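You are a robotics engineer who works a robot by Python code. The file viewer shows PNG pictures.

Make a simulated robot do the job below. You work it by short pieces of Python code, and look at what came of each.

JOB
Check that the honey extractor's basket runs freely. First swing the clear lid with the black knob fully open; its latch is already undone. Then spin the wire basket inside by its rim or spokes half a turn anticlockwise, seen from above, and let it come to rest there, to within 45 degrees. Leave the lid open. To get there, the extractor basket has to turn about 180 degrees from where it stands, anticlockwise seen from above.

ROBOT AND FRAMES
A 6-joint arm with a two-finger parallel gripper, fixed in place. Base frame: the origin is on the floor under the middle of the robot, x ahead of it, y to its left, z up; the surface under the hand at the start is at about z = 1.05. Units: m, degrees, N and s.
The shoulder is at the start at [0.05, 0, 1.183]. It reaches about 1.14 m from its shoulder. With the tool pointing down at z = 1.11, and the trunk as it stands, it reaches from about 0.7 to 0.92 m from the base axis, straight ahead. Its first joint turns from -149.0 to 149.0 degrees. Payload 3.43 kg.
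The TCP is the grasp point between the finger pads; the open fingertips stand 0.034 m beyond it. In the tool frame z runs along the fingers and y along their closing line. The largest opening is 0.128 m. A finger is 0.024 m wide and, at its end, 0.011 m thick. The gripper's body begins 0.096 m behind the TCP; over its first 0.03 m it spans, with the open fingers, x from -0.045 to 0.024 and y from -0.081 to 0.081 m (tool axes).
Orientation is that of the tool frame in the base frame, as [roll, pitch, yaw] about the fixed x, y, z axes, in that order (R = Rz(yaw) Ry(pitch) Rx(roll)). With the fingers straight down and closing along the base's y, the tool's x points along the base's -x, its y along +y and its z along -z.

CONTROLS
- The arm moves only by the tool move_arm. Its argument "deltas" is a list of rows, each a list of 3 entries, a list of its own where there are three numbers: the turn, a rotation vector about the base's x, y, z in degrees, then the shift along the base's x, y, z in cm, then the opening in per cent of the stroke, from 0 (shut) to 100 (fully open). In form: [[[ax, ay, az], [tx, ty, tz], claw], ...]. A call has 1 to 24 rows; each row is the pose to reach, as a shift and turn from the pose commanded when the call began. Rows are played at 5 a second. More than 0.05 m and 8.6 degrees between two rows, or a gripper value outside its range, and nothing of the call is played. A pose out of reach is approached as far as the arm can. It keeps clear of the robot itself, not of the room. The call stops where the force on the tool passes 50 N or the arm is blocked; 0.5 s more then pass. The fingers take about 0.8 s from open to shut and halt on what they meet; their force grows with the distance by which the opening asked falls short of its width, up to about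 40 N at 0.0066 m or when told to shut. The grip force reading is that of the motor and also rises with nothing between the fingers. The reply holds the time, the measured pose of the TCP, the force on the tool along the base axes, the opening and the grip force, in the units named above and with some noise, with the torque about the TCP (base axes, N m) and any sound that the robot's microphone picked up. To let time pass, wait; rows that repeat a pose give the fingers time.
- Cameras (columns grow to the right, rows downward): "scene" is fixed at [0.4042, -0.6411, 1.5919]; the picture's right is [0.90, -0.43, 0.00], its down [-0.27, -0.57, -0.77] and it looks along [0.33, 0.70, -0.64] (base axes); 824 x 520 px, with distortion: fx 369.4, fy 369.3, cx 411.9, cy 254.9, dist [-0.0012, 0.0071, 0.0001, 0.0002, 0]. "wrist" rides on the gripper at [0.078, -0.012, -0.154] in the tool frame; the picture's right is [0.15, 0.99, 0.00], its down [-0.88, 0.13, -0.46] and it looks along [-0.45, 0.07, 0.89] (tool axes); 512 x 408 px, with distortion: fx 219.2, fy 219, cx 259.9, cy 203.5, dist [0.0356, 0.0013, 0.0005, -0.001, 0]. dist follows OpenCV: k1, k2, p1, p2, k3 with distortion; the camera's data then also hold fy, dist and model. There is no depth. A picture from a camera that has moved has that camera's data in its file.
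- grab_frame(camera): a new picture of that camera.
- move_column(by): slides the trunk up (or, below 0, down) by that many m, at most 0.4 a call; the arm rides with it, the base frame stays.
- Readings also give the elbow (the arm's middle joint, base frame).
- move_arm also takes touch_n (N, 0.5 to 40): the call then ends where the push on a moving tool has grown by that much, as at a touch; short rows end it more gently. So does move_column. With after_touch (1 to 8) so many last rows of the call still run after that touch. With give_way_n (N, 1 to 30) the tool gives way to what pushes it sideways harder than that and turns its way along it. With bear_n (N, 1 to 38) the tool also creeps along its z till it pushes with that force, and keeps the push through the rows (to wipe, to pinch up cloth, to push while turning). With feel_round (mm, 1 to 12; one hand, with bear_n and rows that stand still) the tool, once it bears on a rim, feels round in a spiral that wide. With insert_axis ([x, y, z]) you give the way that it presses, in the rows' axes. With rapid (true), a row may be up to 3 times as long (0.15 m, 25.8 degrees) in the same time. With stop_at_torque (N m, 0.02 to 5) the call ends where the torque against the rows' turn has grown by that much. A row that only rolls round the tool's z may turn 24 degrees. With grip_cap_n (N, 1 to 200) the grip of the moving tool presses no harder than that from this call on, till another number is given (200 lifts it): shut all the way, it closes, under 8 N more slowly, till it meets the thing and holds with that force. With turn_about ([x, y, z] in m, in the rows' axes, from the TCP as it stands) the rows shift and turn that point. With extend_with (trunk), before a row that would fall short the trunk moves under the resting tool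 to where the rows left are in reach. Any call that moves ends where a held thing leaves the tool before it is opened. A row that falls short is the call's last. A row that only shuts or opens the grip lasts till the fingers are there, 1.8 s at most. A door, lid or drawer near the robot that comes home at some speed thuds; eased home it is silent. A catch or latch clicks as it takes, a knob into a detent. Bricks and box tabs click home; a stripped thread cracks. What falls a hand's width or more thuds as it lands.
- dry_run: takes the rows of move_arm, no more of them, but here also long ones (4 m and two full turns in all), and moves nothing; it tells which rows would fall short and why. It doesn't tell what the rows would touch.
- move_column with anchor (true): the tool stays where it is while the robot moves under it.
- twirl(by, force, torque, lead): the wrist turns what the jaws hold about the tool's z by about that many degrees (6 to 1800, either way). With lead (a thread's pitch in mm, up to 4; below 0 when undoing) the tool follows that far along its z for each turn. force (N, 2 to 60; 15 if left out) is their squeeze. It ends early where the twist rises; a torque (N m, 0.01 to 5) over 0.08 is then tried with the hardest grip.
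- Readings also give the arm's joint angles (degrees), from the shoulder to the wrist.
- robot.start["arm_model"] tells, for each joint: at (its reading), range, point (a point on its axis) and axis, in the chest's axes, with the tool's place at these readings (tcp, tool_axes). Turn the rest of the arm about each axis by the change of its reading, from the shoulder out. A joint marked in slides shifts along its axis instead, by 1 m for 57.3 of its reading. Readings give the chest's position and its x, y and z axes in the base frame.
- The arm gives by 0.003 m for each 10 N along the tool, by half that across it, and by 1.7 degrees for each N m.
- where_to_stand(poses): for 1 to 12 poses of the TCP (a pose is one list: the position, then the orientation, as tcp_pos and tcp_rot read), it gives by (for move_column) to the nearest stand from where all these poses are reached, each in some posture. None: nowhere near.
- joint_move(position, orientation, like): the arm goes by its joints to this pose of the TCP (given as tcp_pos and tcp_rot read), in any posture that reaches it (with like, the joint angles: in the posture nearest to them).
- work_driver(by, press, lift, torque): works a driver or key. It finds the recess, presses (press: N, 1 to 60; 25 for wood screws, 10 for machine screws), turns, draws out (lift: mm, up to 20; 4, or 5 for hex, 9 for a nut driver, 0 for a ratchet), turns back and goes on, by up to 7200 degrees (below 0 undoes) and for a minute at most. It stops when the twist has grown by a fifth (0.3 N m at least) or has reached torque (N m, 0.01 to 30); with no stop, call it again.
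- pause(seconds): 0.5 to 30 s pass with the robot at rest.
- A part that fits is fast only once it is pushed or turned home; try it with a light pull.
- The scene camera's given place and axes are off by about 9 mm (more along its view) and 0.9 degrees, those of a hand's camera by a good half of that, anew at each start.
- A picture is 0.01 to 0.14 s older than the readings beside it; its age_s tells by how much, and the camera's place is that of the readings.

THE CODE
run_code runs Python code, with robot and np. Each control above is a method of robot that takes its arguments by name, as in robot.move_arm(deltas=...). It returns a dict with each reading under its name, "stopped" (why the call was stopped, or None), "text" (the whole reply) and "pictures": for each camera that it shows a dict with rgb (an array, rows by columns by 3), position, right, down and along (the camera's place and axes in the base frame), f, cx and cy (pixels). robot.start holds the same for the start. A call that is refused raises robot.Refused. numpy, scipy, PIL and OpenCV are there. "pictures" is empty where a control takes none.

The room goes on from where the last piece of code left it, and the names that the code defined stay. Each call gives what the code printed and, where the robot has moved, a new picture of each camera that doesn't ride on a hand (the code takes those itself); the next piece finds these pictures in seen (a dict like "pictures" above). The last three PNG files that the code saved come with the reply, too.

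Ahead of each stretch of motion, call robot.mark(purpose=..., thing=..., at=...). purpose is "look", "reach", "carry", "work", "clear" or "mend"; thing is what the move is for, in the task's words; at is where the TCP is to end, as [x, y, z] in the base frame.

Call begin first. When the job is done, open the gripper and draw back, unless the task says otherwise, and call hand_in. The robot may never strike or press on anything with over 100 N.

Request:
begin()

```text
The code runs in /workdir/runs/start0.
t: 0.0
tcp_pos: [0.8227, 0.0749, 1.1149]
tcp_rot: [180.0, 0.1, 179.9]
ft_force: [-0.7, -0.7, 0.2]
moment: [-0.01, -0.05, 0.04]
gripper_width: 0.1279
grasp_force: 0.1
joint angles: [-5.5, 102.9, 0.0, 15.8, 0.0, -102.9, 5.5]
elbow: [0.725, 0.0668, 1.3372]
trunk travel left (down, up): [-0.658, 0.052]
chest position: [-0.0006, 0.0002, 1.1822]
chest axes: [[1.0, 0.0, 0.0], [0.0, 1.0, 0.0], [0.0, 0.0, 1.0]]
at 0 s; pictures: scene
```

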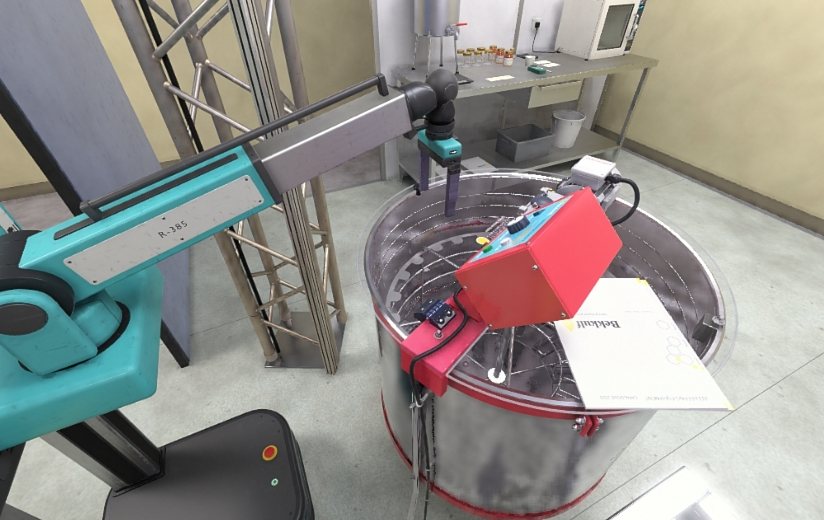

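```python
from PIL import Image
import cv2
print(robot.start.keys())
print(robot.start['arm_model'])
s=robot.start['pictures']['scene']
print({k:v for k,v in s.items() if k!='rgb'})
w=robot.grab_frame(camera='wrist')
print(w['text'])
w=w['pictures']['wrist']
print({k:v for k,v in w.items() if k!='rgb'})
Image.fromarray(w['rgb']).resize((1280,1020),Image.LANCZOS).save('w0.png')
Image.fromarray(s['rgb']).crop((340,120,760,440)).resize((1470,1120),Image.LANCZOS).save('s0.png')
```

```text
dict_keys(['stopped', 'text', 't', 'tcp_pos', 'tcp_rot', 'ft_force', 'moment', 'gripper_width', 'grasp_force', 'joint angles', 'elbow', 'trunk travel left (down, up)', 'chest position', 'chest axes', 'pictures', 'arm_model'])
{'at': [-5.54, 102.87, 0.0, 15.82, 0.0, -102.88, 5.54], 'range': [[-147.0, 147.0], [38.0, 138.0], [0.0, 0.0], [0.0, 22.0], [-164.0, 164.0], [-115.0, 115.0], [-172.0, 172.0]], 'point': [[0.05, 0.0, -0.1298], [0.0501, 0.0, 0.0002], [0.4382, 0.0376, 0.0893], [0.7256, 0.0655, 0.1552], [0.7256, 0.0655, 0.1552], [0.8226, 0.0749, 0.1775], [0.8226, 0.0749, 0.1125]], 'axis': [[0.0, 0.0, -1.0], [0.0965, -0.9953, 0.0], [0.0, 0.0, 0.0], [0.9703, 0.0941, 0.2228], [0.9703, 0.0941, 0.2228], [0.0965, -0.9953, 0.0], [-0.0001, 0.0, -1.0]], 'slides': [False, False, False, True, False, False, False], 'tcp': [0.8226, 0.0749, -0.0685], 'tool_axes': [[-1.0, 0.0001, 0.0001], [0.0001, 1.0, 0.0], [-0.0001, 0.0, -1.0]]}
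{'position': array([ 0.4042, -0.6411,  1.5919]), 'right': array([ 0.9041, -0.4274,  0.    ]), 'down': array([-0.2718, -0.5749, -0.7718]), 'along': array([ 0.3298,  0.6977, -0.6359]), 'f': 369.4, 'cx': 411.9, 'cy': 254.9, 'fy': 369.3, 'dist': array([-0.0012,  0.0071,  0.0001,  0.0002,  0.    ]), 'model': 'radial', 'age_s': 0.07}
taken
{'position': array([0.7465, 0.0626, 1.2677]), 'right': array([-1.469e-01,  9.891e-01,  3.000e-04]), 'down': array([0.8815, 0.1307, 0.4536]), 'along': array([ 0.4487,  0.0669, -0.8912]), 'f': 219.2, 'cx': 259.9, 'cy': 203.5, 'fy': 219.0, 'dist': array([ 0.0356,  0.0013,  0.0005, -0.001 ,  0.    ]), 'model': 'radial', 'age_s': 0.084}
at 0 s; pictures: w0.png, s0.png
```

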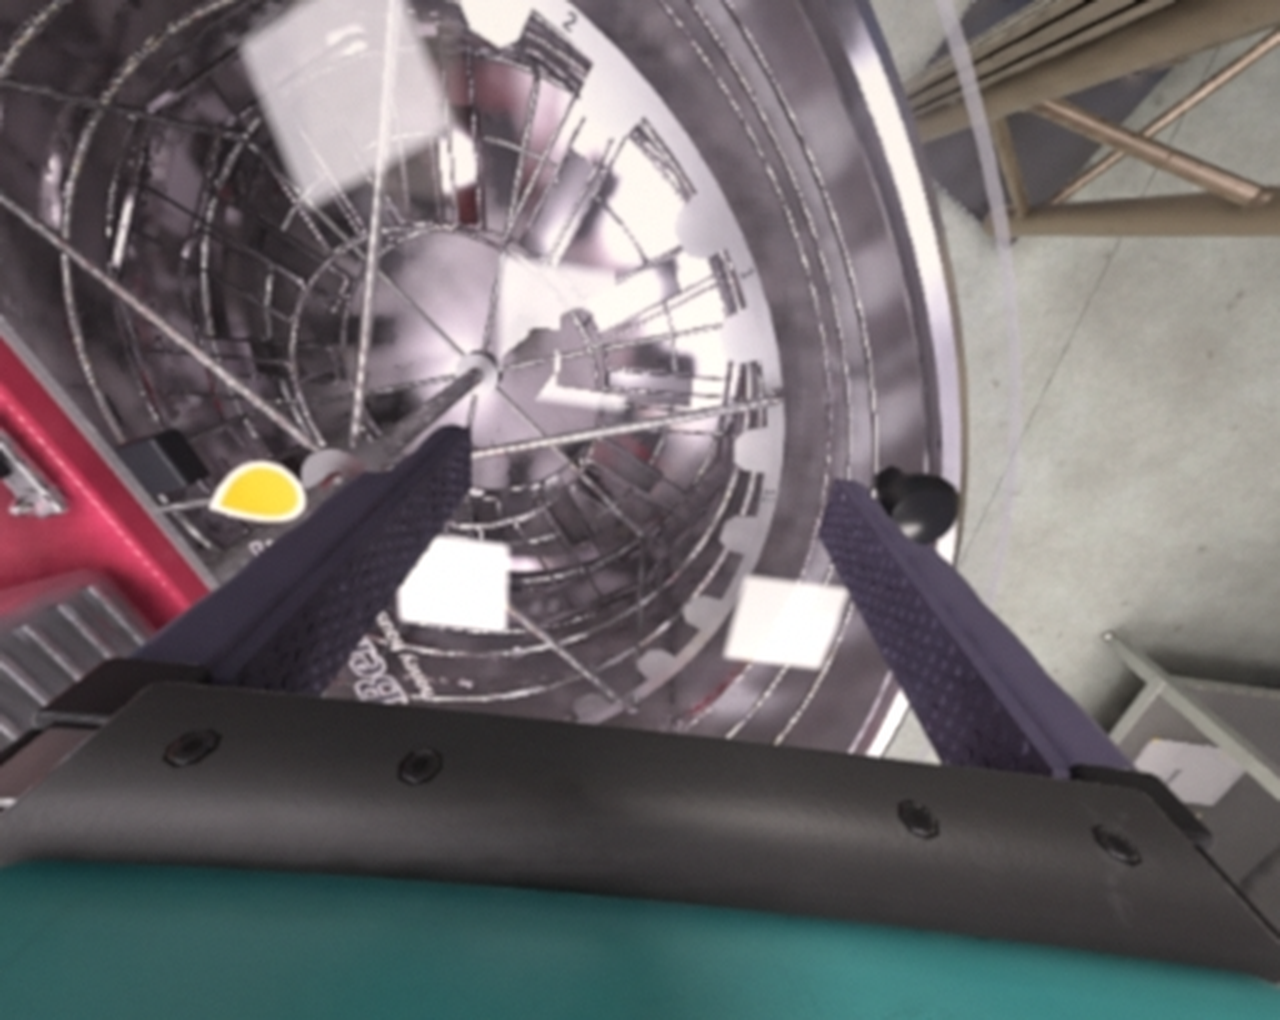

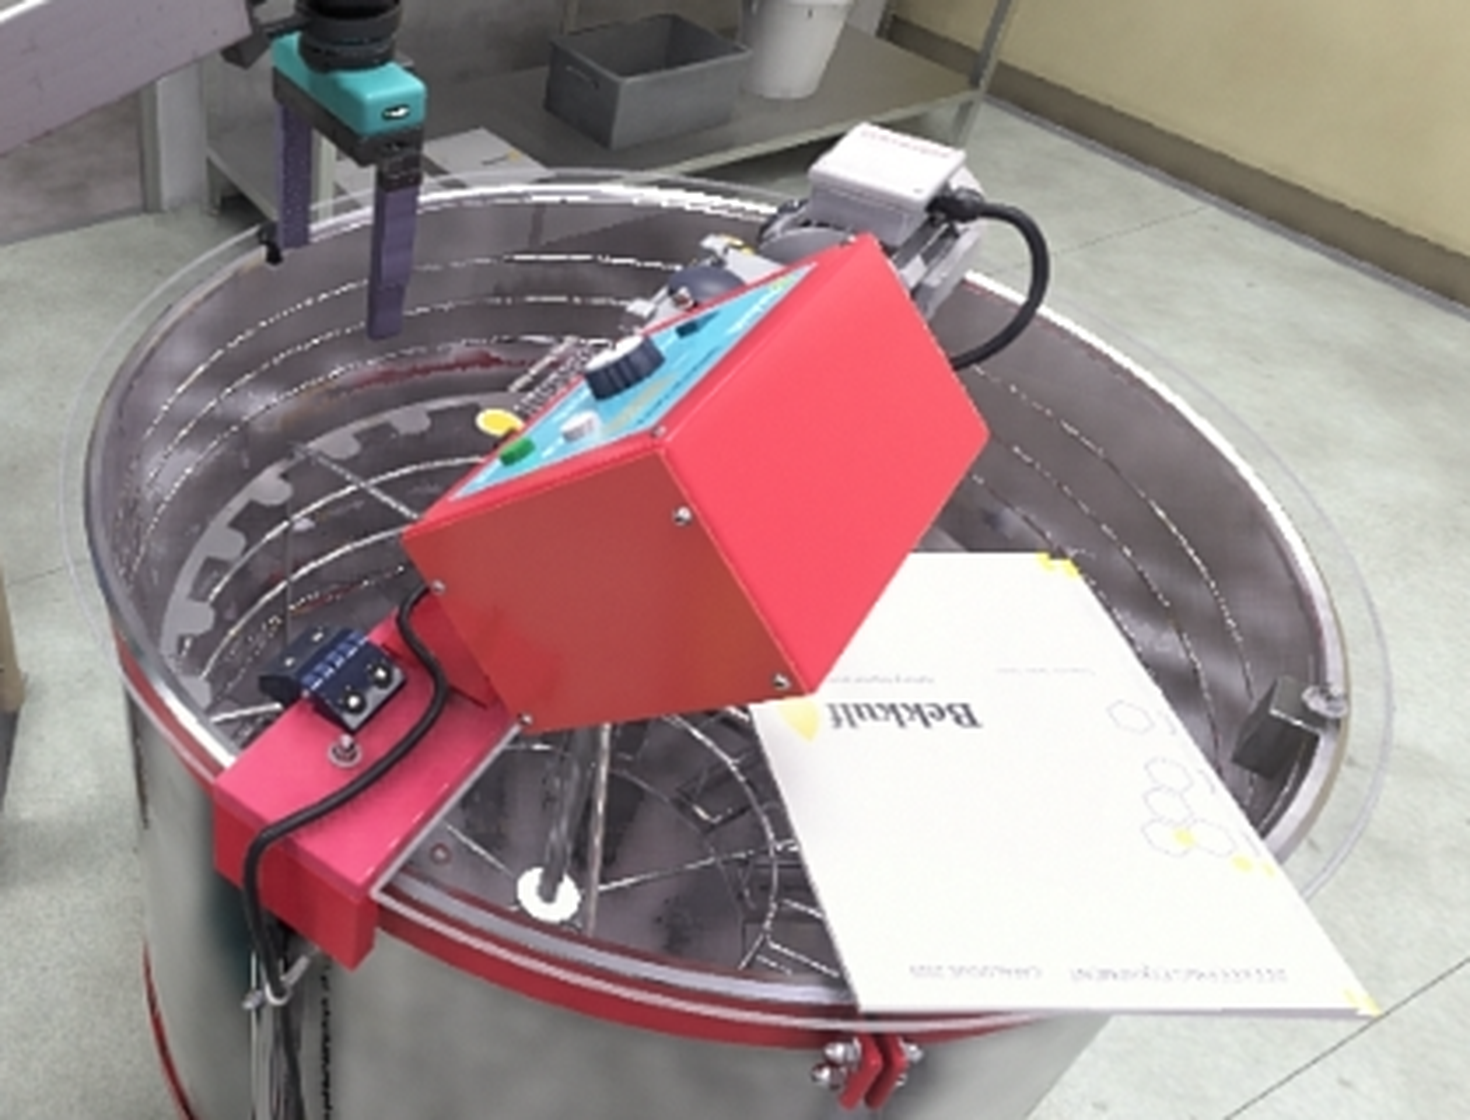

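```python
from scipy.spatial.transform import Rotation as Rot
from scipy.optimize import least_squares
def Kd(c): return np.array([[c['f'],0,c['cx']],[0,c.get('fy',c['f']),c['cy']],[0,0,1]]), np.array(c['dist'],float)
def Rc(c): return np.array([c['right'],c['down'],c['along']]).T
def ray(c,uv):
    K,d=Kd(c)
    p=cv2.undistortPoints(np.array([[uv]],float),K,d)[0,0]
    v=Rc(c)@np.array([p[0],p[1],1]); return np.array(c['position']),v/np.linalg.norm(v)
def proj(c,P):
    K,d=Kd(c); P=np.atleast_2d(np.array(P,float))
    Q=(P-np.array(c['position']))@Rc(c)
    return cv2.projectPoints(Q,np.zeros(3),np.zeros(3),K,d)[0][:,0]
def tri(obs):
    A=np.zeros((3,3));b=np.zeros(3);rs=[]
    for c,uv in obs:
        o,v=ray(c,uv);M=np.eye(3)-np.outer(v,v);A+=M;b+=M@o;rs.append((o,M))
    P=np.linalg.solve(A,b)
    return P,[float(np.linalg.norm(M@(P-o))) for o,M in rs]
def onz(c,uv,z):
    o,v=ray(c,uv);return o+v*(z-o[2])/v[2]
def crop(c,box,sc,name,grid=10):
    im=Image.fromarray(c['rgb']).crop(box).resize((int((box[2]-box[0])*sc),int((box[3]-box[1])*sc)),Image.BICUBIC)
    a=np.array(im)
    if grid:
        for x in range((box[0]//grid+1)*grid,box[2],grid):
            X=int((x+.5-box[0])*sc);cv2.line(a,(X,0),(X,8),(0,255,0),1)
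            if x%(2*grid)==0: cv2.putText(a,str(x),(X-12,20),0,0.4,(0,255,0),1)
        for y in range((box[1]//grid+1)*grid,box[3],grid):
            Y=int((y+.5-box[1])*sc);cv2.line(a,(0,Y),(8,Y),(0,255,0),1)
            if y%(2*grid)==0: cv2.putText(a,str(y),(10,Y+4),0,0.4,(0,255,0),1)
    Image.fromarray(a).save(name)
s0=s;w0=w
print(tri([(s0,(416.6,187)),(w0,(369,203))]))
print('yellow',tri([(s0,(482,240.5)),(w0,(103.5,196.5))]))
crop(s0,(390,150,480,230),12,'a.png')
crop(s0,(390,270,500,400),9,'b.png')
crop(s0,(470,140,660,270),7,'c.png')
```

```text
(array([0.81536179, 0.17902431, 1.08384663]), [0.008263969203168728, 0.008263969203168691])
yellow (array([ 0.85997126, -0.07837417,  1.06079664]), [0.0053735811296022, 0.005373581129602249])
at 0 s; pictures: a.png, b.png, c.png
```

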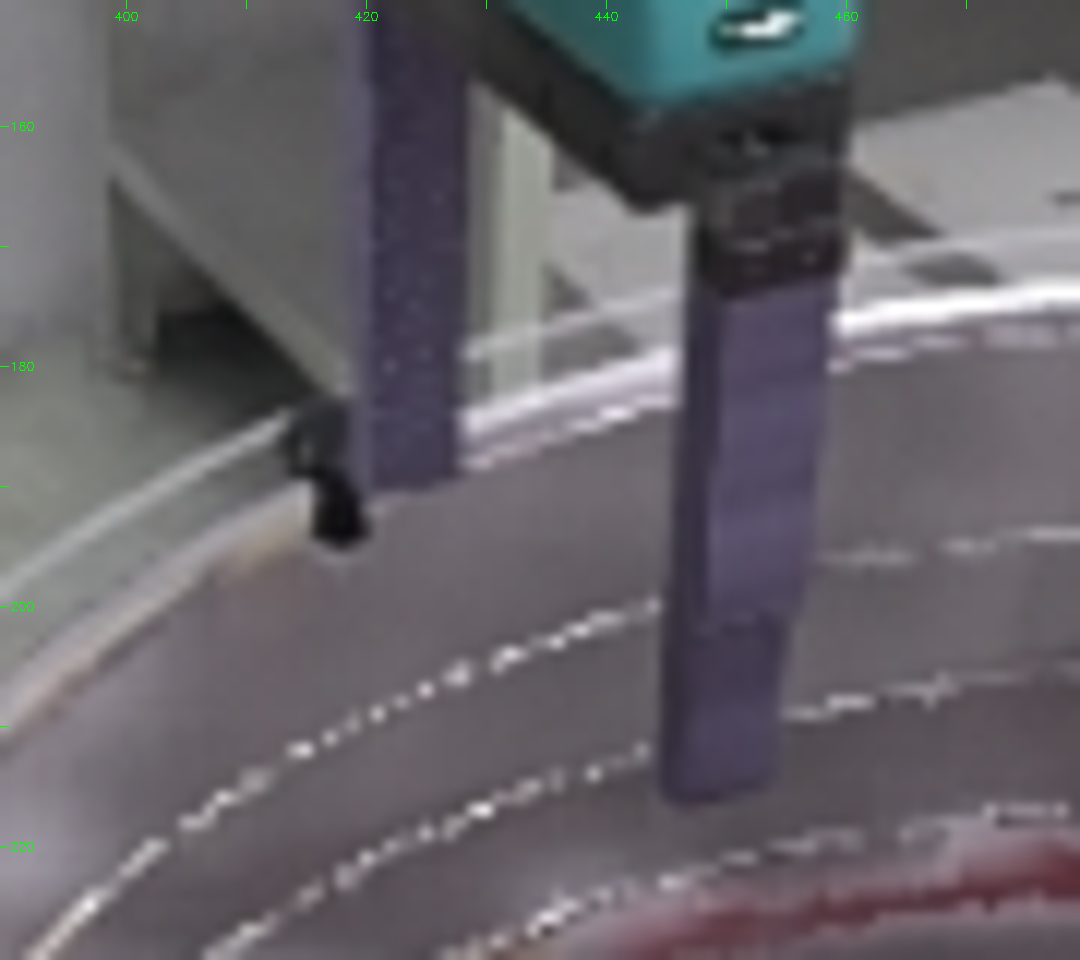

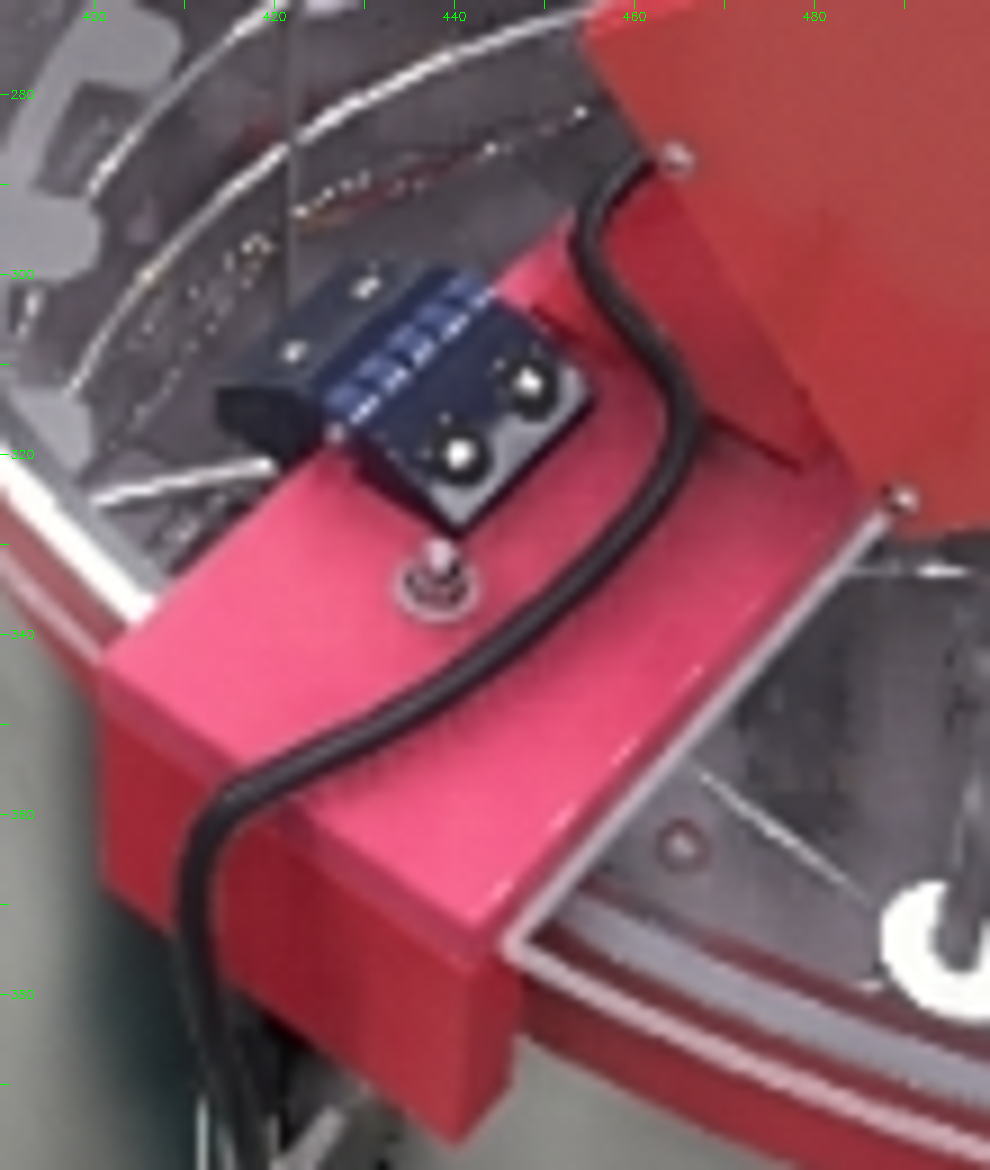

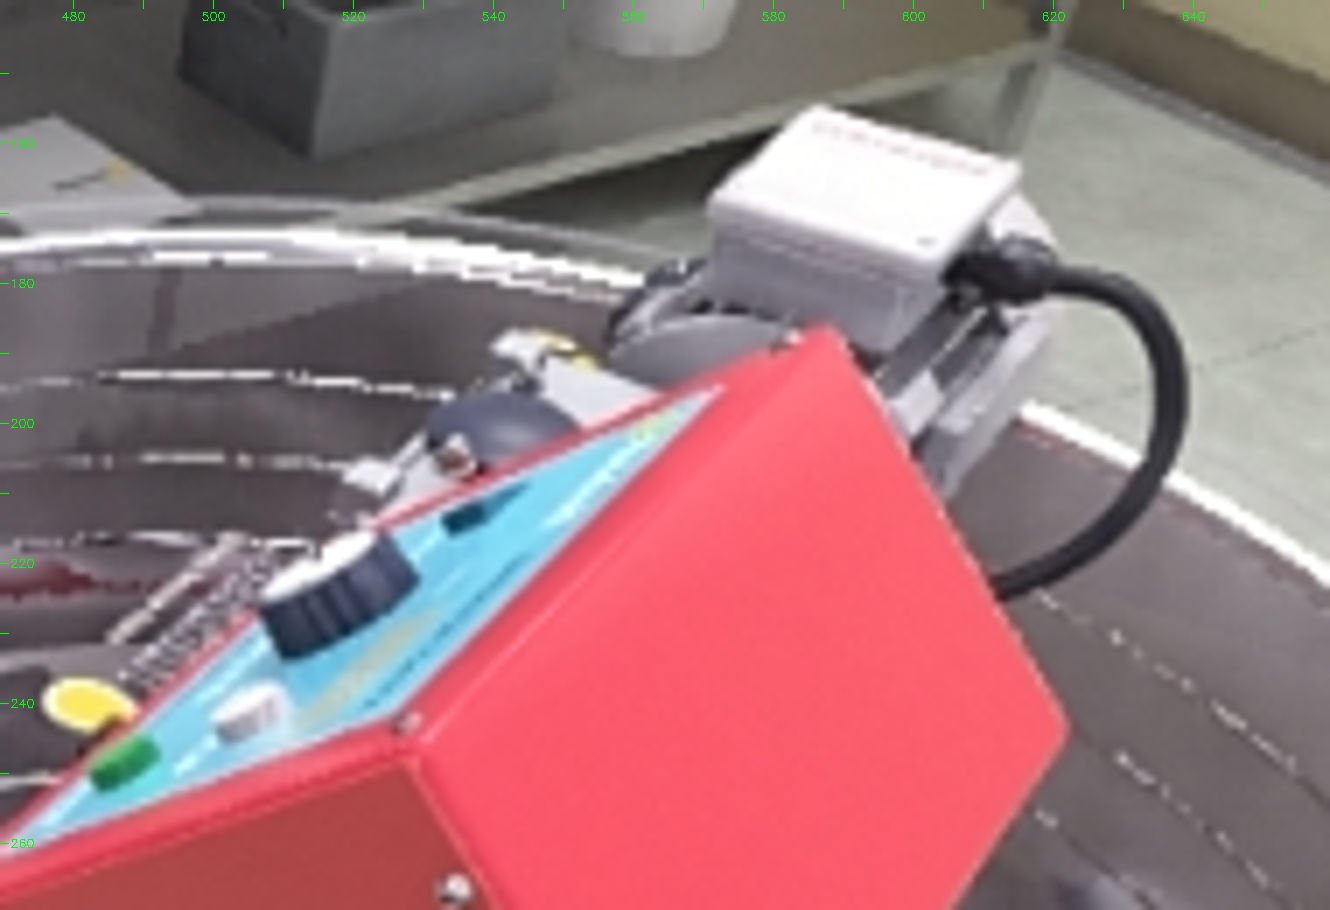

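```python
T=np.array([0.8227,0.0749,1.1149])
for sy in (1,-1):
  for dy in (0.064,0.075):
    for dx in (-0.012,0.012):
        P=T+[dx,sy*dy,-0.034]
        print(sy,dy,dx,proj(s0,P).round(1),proj(w0,P).round(1))
crop(w0,(300,160,420,260),10,'a.png')
crop(w0,(0,110,220,300),6,'b.png')
crop(s0,(350,150,560,400),5,'c.png')
```

```text
1 0.064 -0.012 [[424.5 194.3]] [[332.3 183.6]]
1 0.064 0.012 [[432.3 192.4]] [[324.9 206.6]]
1 0.075 -0.012 [[422.7 192.5]] [[344.  185.2]]
1 0.075 0.012 [[430.4 190.6]] [[336.  208.1]]
-1 0.064 -0.012 [[447.8 218.2]] [[190.2 163.5]]
-1 0.064 0.012 [[456.2 215.9]] [[190.2 188.6]]
-1 0.075 -0.012 [[450.  220.4]] [[177.3 161.6]]
-1 0.075 0.012 [[458.5 218.1]] [[177.9 187. ]]
at 0 s; pictures: a.png, b.png, c.png
```

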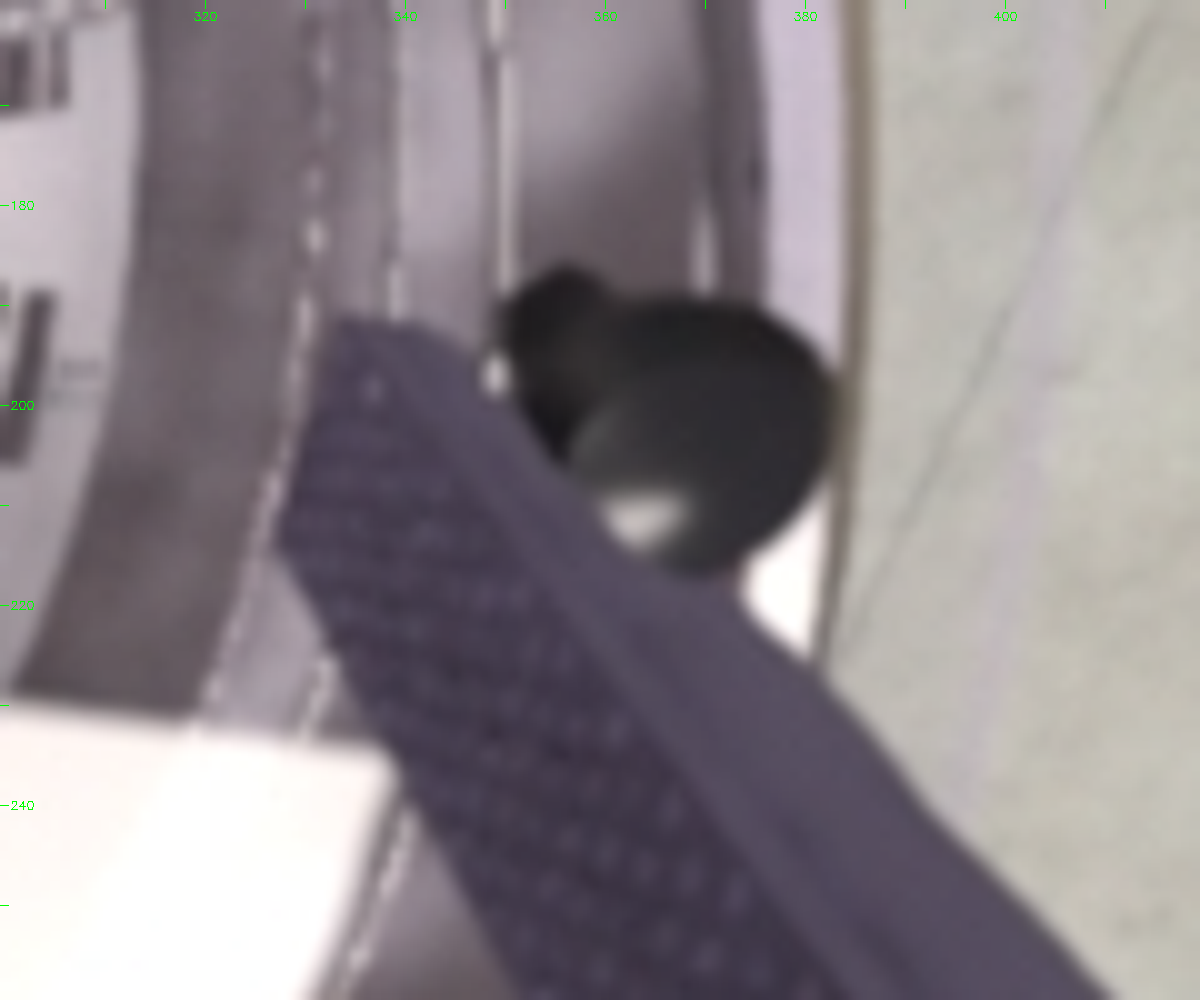

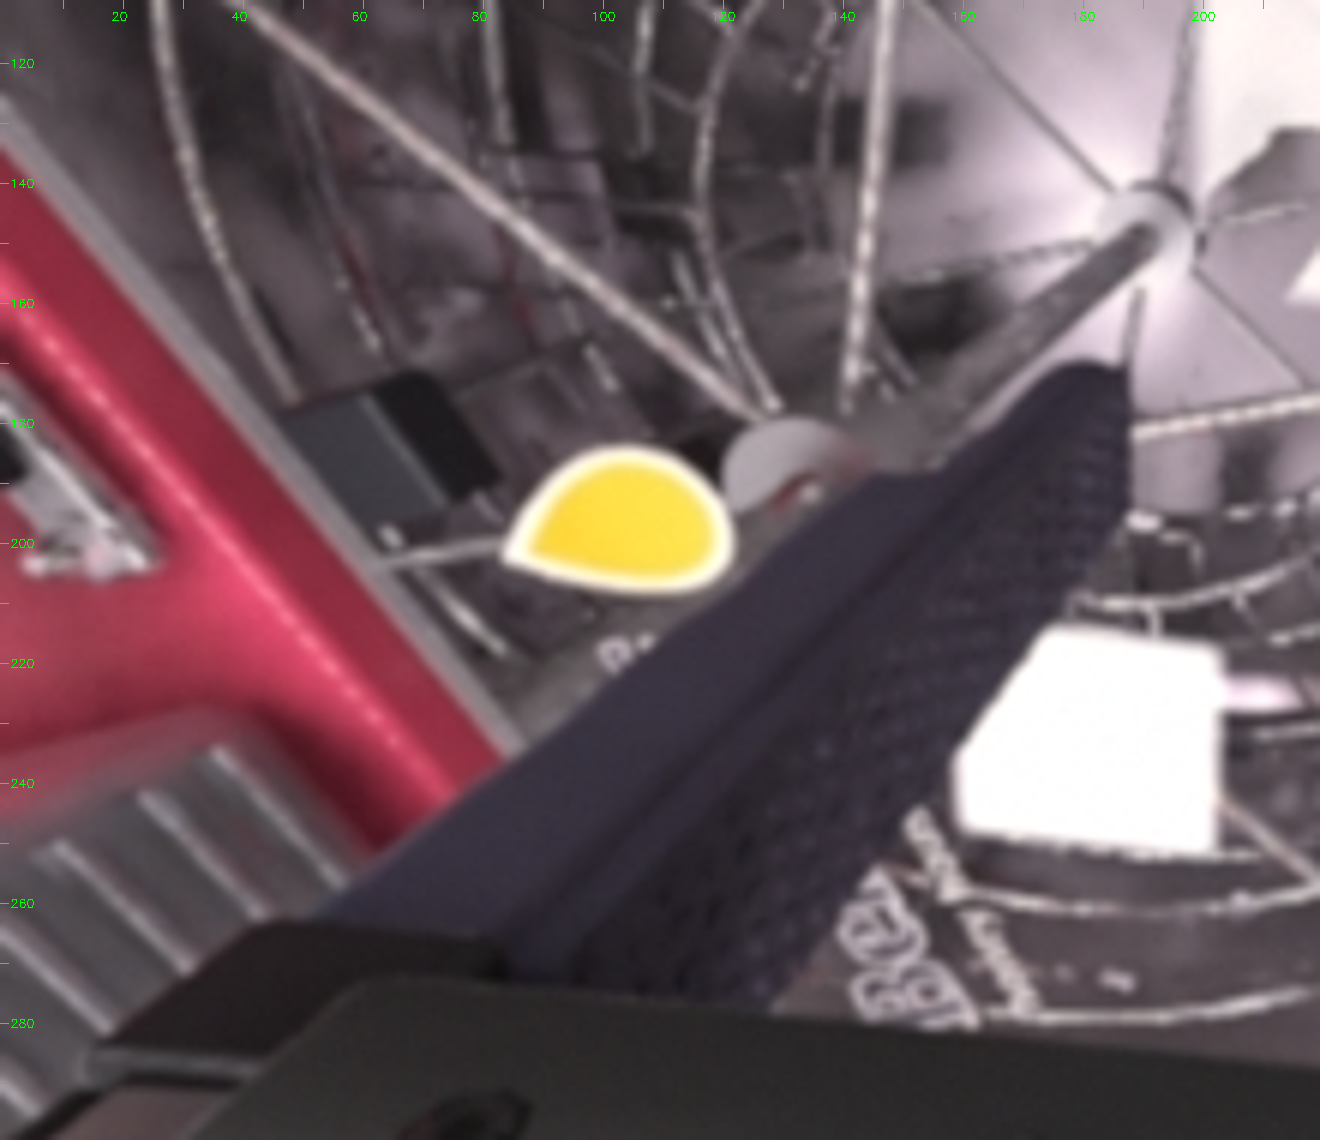

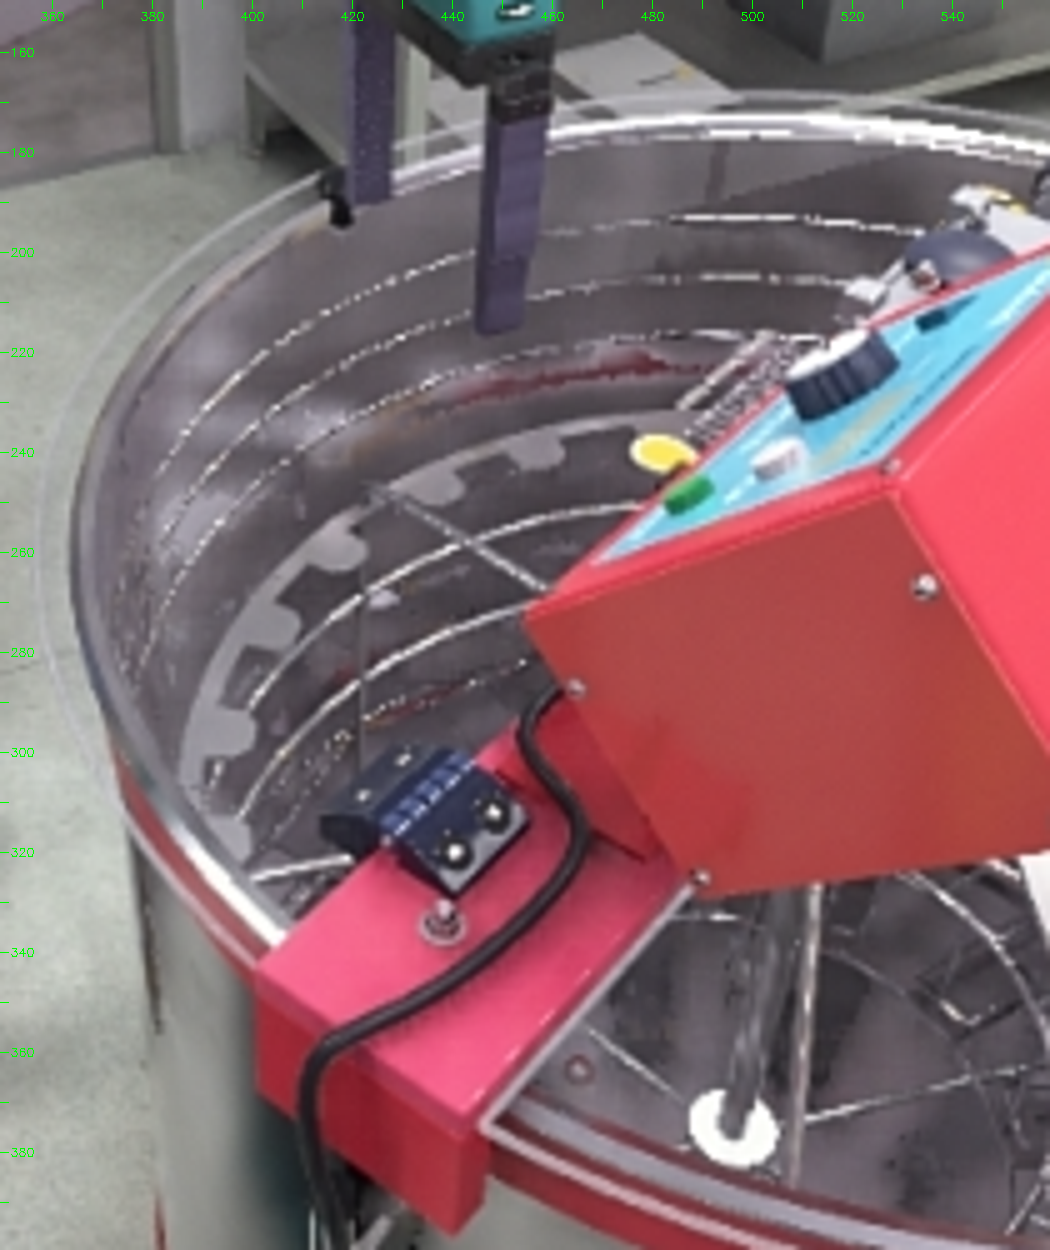

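```python
def avg(cam,n=6):
    fs=[robot.grab_frame(camera=cam)['pictures'][cam] for i in range(n)]
    c=dict(fs[0]);c['rgb']=np.mean([f['rgb'] for f in fs],0).round().astype(np.uint8)
    for k in ('position','right','down','along'): c[k]=np.mean([f[k] for f in fs],0)
    return c
s0=avg('scene');w0=avg('wrist')
print(w0['position'],w0['along'])
crop(w0,(200,0,430,320),5,'a.png')
crop(s0,(560,160,760,440),5,'b.png')
crop(s0,(390,300,640,520),5,'c.png')
```

```text
[0.7465 0.0626 1.2677] [ 0.4487  0.0669 -0.8912]
at 0 s; pictures: a.png, b.png, c.png
```

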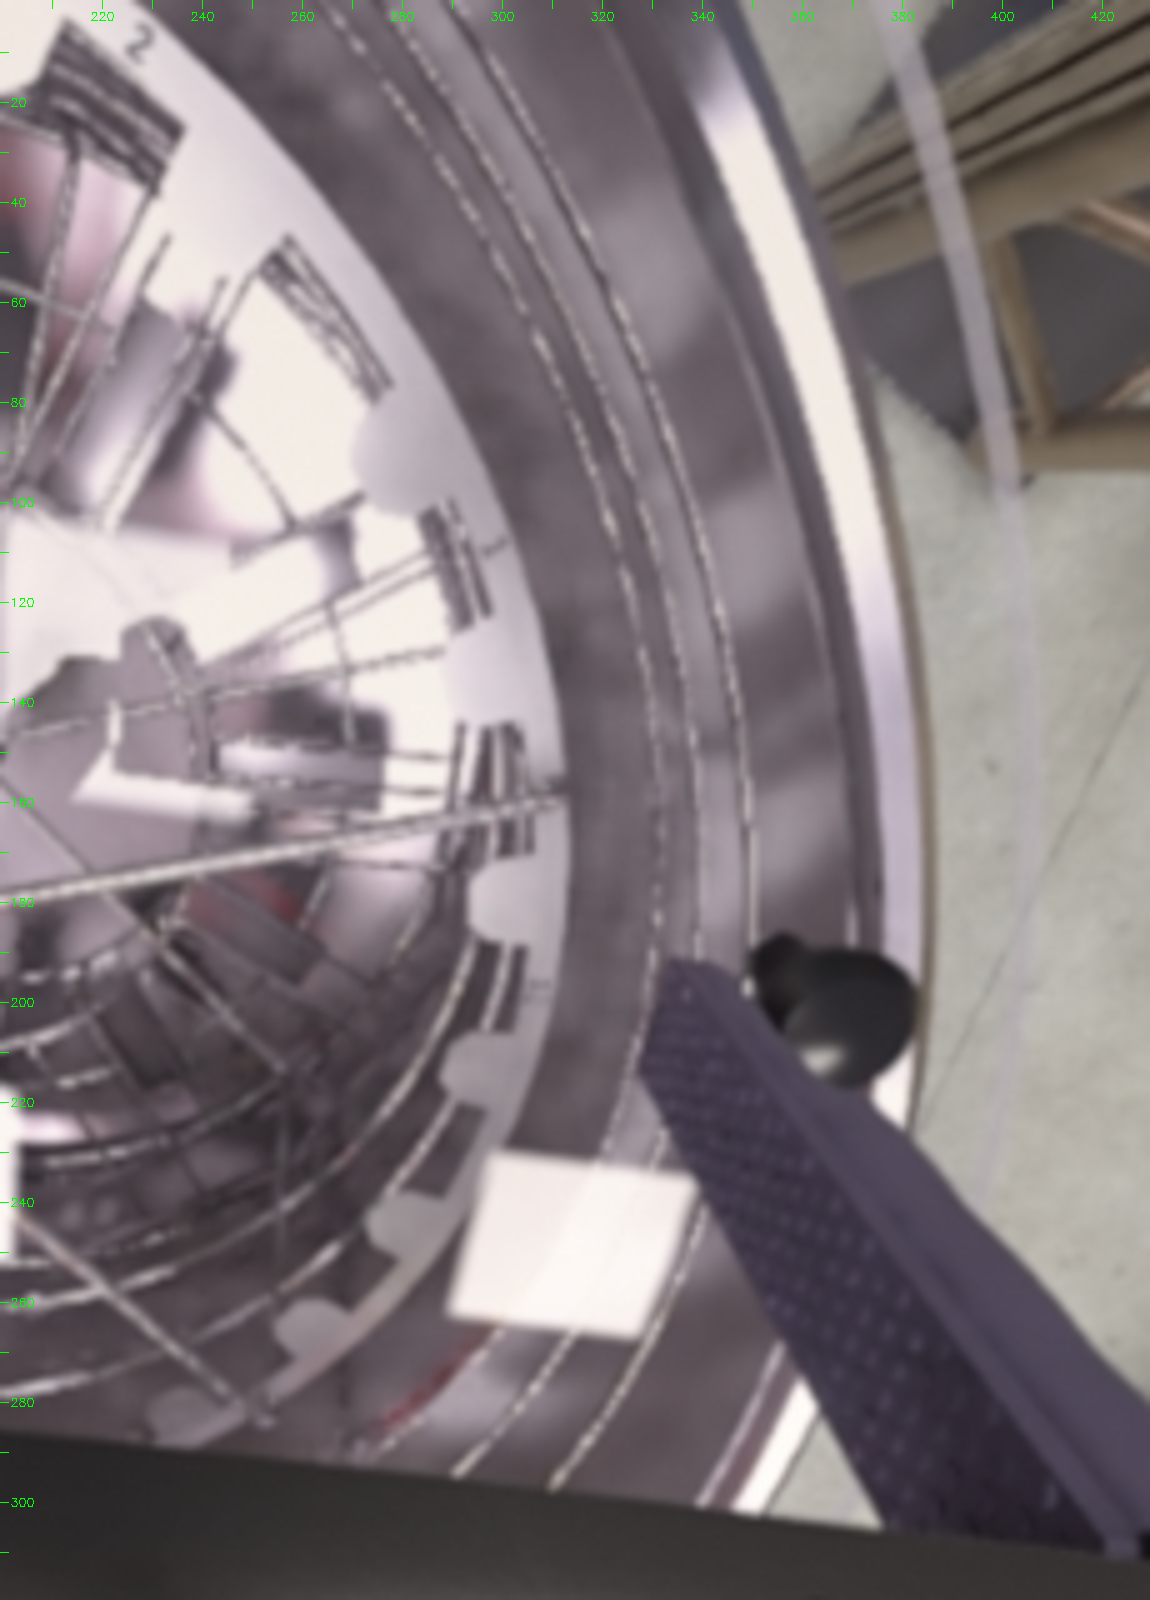

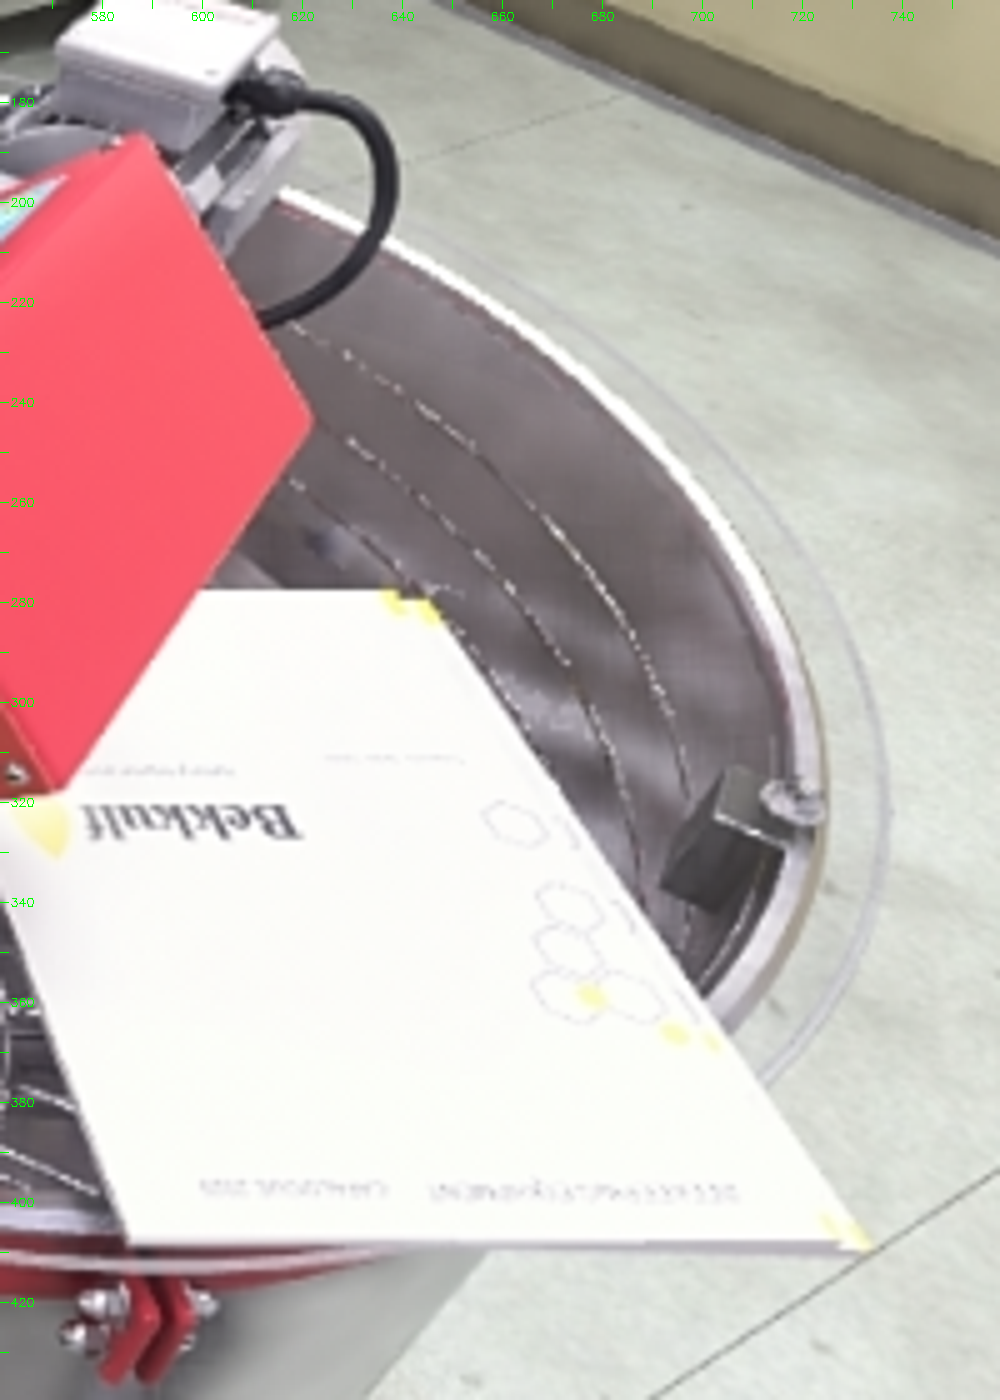

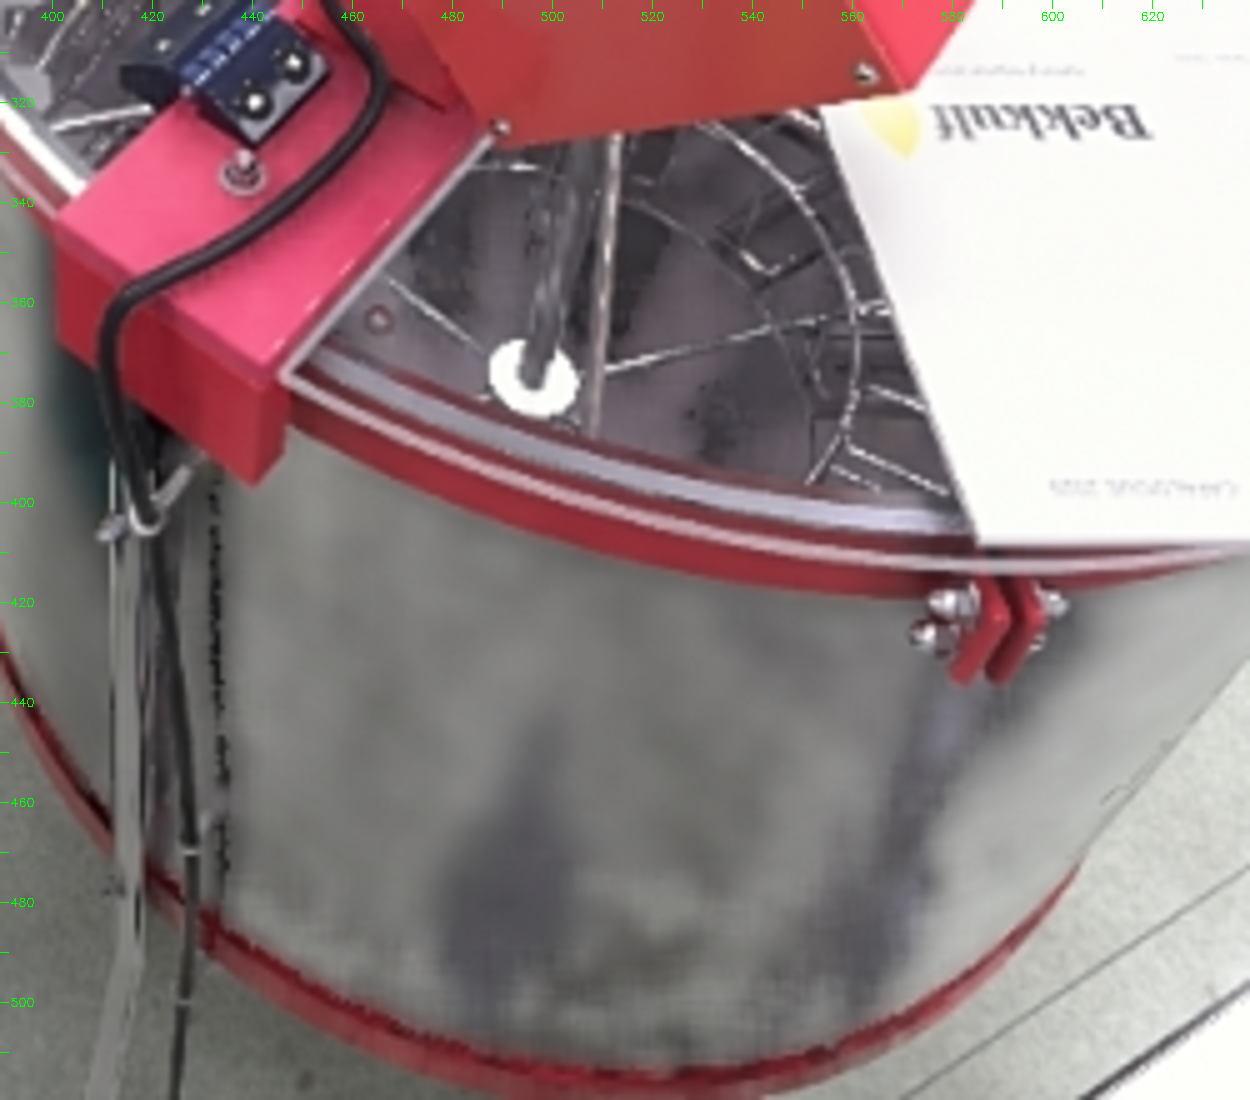

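```python
def px(o,sc,pts): return [(o[0]+x/sc-.5,o[1]+y/sc-.5) for x,y in pts]
def corr(c,p):  # p in camera axes
    R=Rc(c);U,_,Vt=np.linalg.svd(R);R=U@Vt
    d=dict(c);d['position']=np.array(c['position'])+R@p[:3]
    R2=R@Rot.from_rotvec(p[3:6]).as_matrix()
    d['right'],d['down'],d['along']=R2.T;return d
lid_s=px((350,150),5,[(325,172),(200,250),(100,368),(40,540),(130,825),(250,965),(740,92),(900,98)])+px((560,160),5,[(530,297),(700,432),(820,600),(883,800),(855,965),(770,1078)])+px((390,300),5,[(290,378),(500,470),(750,541),(1000,567),(1200,553)])
lid_w=px((200,0),5,[(893,20),(935,160),(970,300),(1005,460),(1030,700),(1030,900),(1005,1100)])
rim_w=px((200,0),5,[(822,200),(880,420),(918,600),(936,800),(932,950),(915,1130),(765,1510)])
rim_s=px((560,160),5,[(828,790),(792,950),(600,367),(400,240)])+px((350,150),5,[(70,560),(740,113),(560,124)])
bas_w=px((200,0),5,[(140,0),(290,160),(420,340),(510,520),(560,700),(570,860),(555,1020),(520,1140),(420,1290),(330,1365),(200,1445)])
bas_s=px((350,150),5,[(660,412),(560,422),(450,452),(340,508),(260,580),(205,670),(182,760)])
pts={'hub':((496,374.5),(190.3,148)),'knob':((416.8,186),(369.5,203)),'nut':((417.8,193),(356,192)),'yel':((482,240.3),(104,196)),'spoke':((424.5,247),(312.5,158.5))}
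fing=[(T+[-.012,.064,-.034],(420.5,190.7),(333,191.5)),(T+[.012,.064,-.034],(427.7,189.6),(327,213.5)),(T+[-.012,-.064,-.034],(444.6,214.6),(187.8,170.5)),(T+[.012,-.064,-.034],None,(188,195.5))]
def circ(c,uv,cx,cy,z,R):
    P=onz(c,uv,z);d=P[:2]-[cx,cy];a=np.arctan2(d[1],d[0])
    q=proj(c,[[cx+R*np.cos(b),cy+R*np.sin(b),z] for b in (a,a+.01)])
    t=q[1]-q[0];t/=np.linalg.norm(t);e=np.array(uv)-q[0];return t[0]*e[1]-t[1]*e[0]
def res(p):
    S=corr(s0,p[:6]);W=corr(w0,p[6:12]);cx,cy,zl,Rl,zr,Rr,zb,Rb=p[12:20]
    r=list(p[:3]/[.005,.005,.008])+list(p[3:6]/np.radians(.55))+list(p[6:9]/.003)+list(p[9:12]/np.radians(.35))
    for c,L,z,R in ((S,lid_s,zl,Rl),(W,lid_w,zl,Rl),(S,rim_s,zr,Rr),(W,rim_w,zr,Rr),(S,bas_s,zb,Rb),(W,bas_w,zb,Rb)):
        r+=[circ(c,uv,cx,cy,z,R)/.7 for uv in L]
    for i,(k,(a,b)) in enumerate(pts.items()):
        P=p[20+3*i:23+3*i];r+=list((proj(S,P)[0]-a)/.8)+list((proj(W,P)[0]-b)/1.)
        if k=='hub': r+=list((P[:2]-[cx,cy])/.001)
    for P,a,b in fing:
        if a: r+=list((proj(S,P)[0]-a)/.7)
        r+=list((proj(W,P)[0]-b)/1.)
    return np.array(r)
p0=np.r_[np.zeros(12),.9,-.15,1.05,.39,1.04,.37,.9,.33,np.concatenate([tri([(s0,a),(w0,b)])[0] for a,b in pts.values()])]
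f=least_squares(res,p0,x_scale=.01);p=f.x
sd=np.sqrt(np.diag(np.linalg.inv(f.jac.T@f.jac)))
np.set_printoptions(precision=4,suppress=True,linewidth=150)
print(p[:12],'\n',p[12:20],sd[12:20],'\n',p[20:].reshape(-1,3),sd[20:]);print(f.fun.round(1))
ps,pw=p[:6].copy(),p[6:12].copy();S=corr(s0,ps);W=corr(w0,pw)
```

```text
[ 0.0041  0.0008  0.0043 -0.0075  0.0056  0.0068  0.0014 -0.0068  0.0035 -0.001  -0.0046  0.0005] 
 [ 0.9525 -0.1491  1.0437  0.4022  1.039   0.3872  0.8376  0.3496] [0.0021 0.0021 0.0022 0.0029 0.0024 0.0028 0.0038 0.0028] 
 [[ 0.9522 -0.149   0.5059]
 [ 0.8214  0.1805  1.0724]
 [ 0.8195  0.1739  1.0535]
 [ 0.8634 -0.0843  1.0502]
 [ 0.8431  0.1774  0.8468]] [0.0023 0.0023 0.0074 0.0024 0.0034 0.0047 0.0021 0.003  0.0045 0.0016 0.0016 0.0022 0.0025 0.0033 0.0059]
[ 0.8  0.2  0.5 -0.8  0.6  0.7  0.5 -2.3  1.2 -0.2 -0.8  0.1  0.7 -0.3 -2.2 -0.1  0.8  1.3  0.7  1.3 -1.2 -0.3 -2.  -0.5  1.4  0.8 -0.5 -1.1 -0.2
 -0.1 -0.8 -0.1 -0.3 -0.5  0.5  0.3  0.5  0.7 -0.5  0.5  2.5  0.4  1.1 -0.2  0.9  1.6 -0.3  0.1 -0.6 -1.7 -0.4 -1.  -1.6 -0.7 -0.   0.7  0.8  0.4
 -0.4  0.4 -1.3 -0.8  0.1  0.2 -0.6  0.8  2.4  1.4 -0.8 -0.6  0.2  0.4  0.   1.2 -0.4  0.1  0.5 -0.1  0.1 -0.2 -0.2  0.  -0.1  0.1  0.4 -0.3  0.1
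 -0.3 -1.7  0.2 -0.6  1.   0.1  0.3  0.2 -1.   1.  -1.  -1.4  0.1 -0.8  0.1  0.6 -0.   0.5  0.1]
at 0 s; pictures: none, as the robot has not moved
```

```python
C=p[12:14].copy()
def ang(v): return np.degrees(np.arctan2(v[1],v[0]))
# straight lid edge in wrist
a=onz(W,(0,128),1.047);b=onz(W,(86,234),1.047);print('lid edge',a,b,ang(b-a))
a2=onz(S,(446.5,374.7),1.047);b2=onz(S,(487.5,327),1.047);print('other lid edge',a2,b2,ang(b2-a2))
a3=onz(S,(400,343),1.045);print('lid corner',a3,ang(b-a3))
th=np.radians(ang(b-a3))
U=np.array([np.cos(th),np.sin(th),0]);N=np.array([-np.sin(th),np.cos(th),0]);Z=np.array([0,0,1.])
C3=np.r_[C,0]
def loc(P): P=np.array(P)-C3;return np.array([P@U,P@N,P[2]])
for n,P in (('a',a),('b',b),('a2',a2),('b2',b2),('a3',a3),('knob',p[23:26]),('nut',p[26:29])): print(n,loc(P))
for z in (1.05,1.06,1.07,1.08,1.09):
    print(z,'bridge',loc(onz(S,(401,342),z)),loc(onz(S,(443,373),z)),loc(onz(S,(453,294),z)),'hinge',loc(onz(S,(427,317.5),z)),loc(onz(S,(443,302),z)),'far',loc(onz(S,(566,180),z)))
def top(c,z,name,half=.48,n=1000):
    g=np.linspace(-half,half,n);X,Y=np.meshgrid(g,g)
    P=np.stack([C[0]-Y,C[1]-X,np.full_like(X,z)],-1).reshape(-1,3)
    q=proj(c,P).reshape(n,n,2).astype(np.float32)
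    Q=(P-c['position'])@Rc(c);q[(Q[:,2]<.02).reshape(n,n)]=-10
    im=cv2.remap(c['rgb'],q[...,0],q[...,1],cv2.INTER_CUBIC)
    for d in range(0,360,10):
        r=np.radians(d);f_=lambda R:(int(n/2-R*np.sin(r)/half*n/2),int(n/2-R*np.cos(r)/half*n/2))
        cv2.line(im,f_(.355),f_(.365),(0,255,0),1);cv2.putText(im,str(d),tuple(np.array(f_(.385))+[-12,4]),0,.4,(0,255,0),1)
    if name: Image.fromarray(im).save(name)
    return im
top(W,.842,'a.png');top(S,.842,'b.png');top(S,1.07,'c.png');
```

```text
lid edge [ 0.8089 -0.163   1.047 ] [ 0.9188 -0.1147  1.047 ] 23.72437836458577
other lid edge [ 0.6074 -0.3587  1.047 ] [ 0.7253 -0.3056  1.047 ] 24.253688709692756
lid corner [ 0.5653 -0.2663  1.045 ] 23.215857372292675
a [-0.1374  0.0439  1.047 ]
b [-0.0174  0.0449  1.047 ]
a2 [-0.3998 -0.0566  1.047 ]
b2 [-0.2705 -0.0543  1.047 ]
a3 [-0.4021  0.0449  1.045 ]
knob [0.0094 0.3546 1.0724]
nut [0.0051 0.3493 1.0535]
1.05 bridge [-0.402   0.0425  1.05  ] [-0.4027 -0.0514  1.05  ] [-0.2463  0.0424  1.05  ] hinge [-0.3282  0.0432  1.05  ] [-0.2769  0.0444  1.05  ] far [0.358  0.0661 1.05  ]
1.06 bridge [-0.4074  0.0373  1.06  ] [-0.408  -0.0548  1.06  ] [-0.2546  0.0372  1.06  ] hinge [-0.335  0.038  1.06 ] [-0.2846  0.0392  1.06  ] far [0.3385 0.0605 1.06  ]
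1.07 bridge [-0.4128  0.0321  1.07  ] [-0.4134 -0.0583  1.07  ] [-0.2629  0.032   1.07  ] hinge [-0.3418  0.0328  1.07  ] [-0.2923  0.034   1.07  ] far [0.319  0.0549 1.07  ]
1.08 bridge [-0.4182  0.0269  1.08  ] [-0.4188 -0.0617  1.08  ] [-0.2712  0.0268  1.08  ] hinge [-0.3485  0.0276  1.08  ] [-0.3     0.0287  1.08  ] far [0.2995 0.0492 1.08  ]
1.09 bridge [-0.4236  0.0217  1.09  ] [-0.4242 -0.0652  1.09  ] [-0.2794  0.0217  1.09  ] hinge [-0.3553  0.0224  1.09  ] [-0.3078  0.0235  1.09  ] far [0.28   0.0436 1.09  ]
at 0 s; pictures: a.png, b.png, c.png
```

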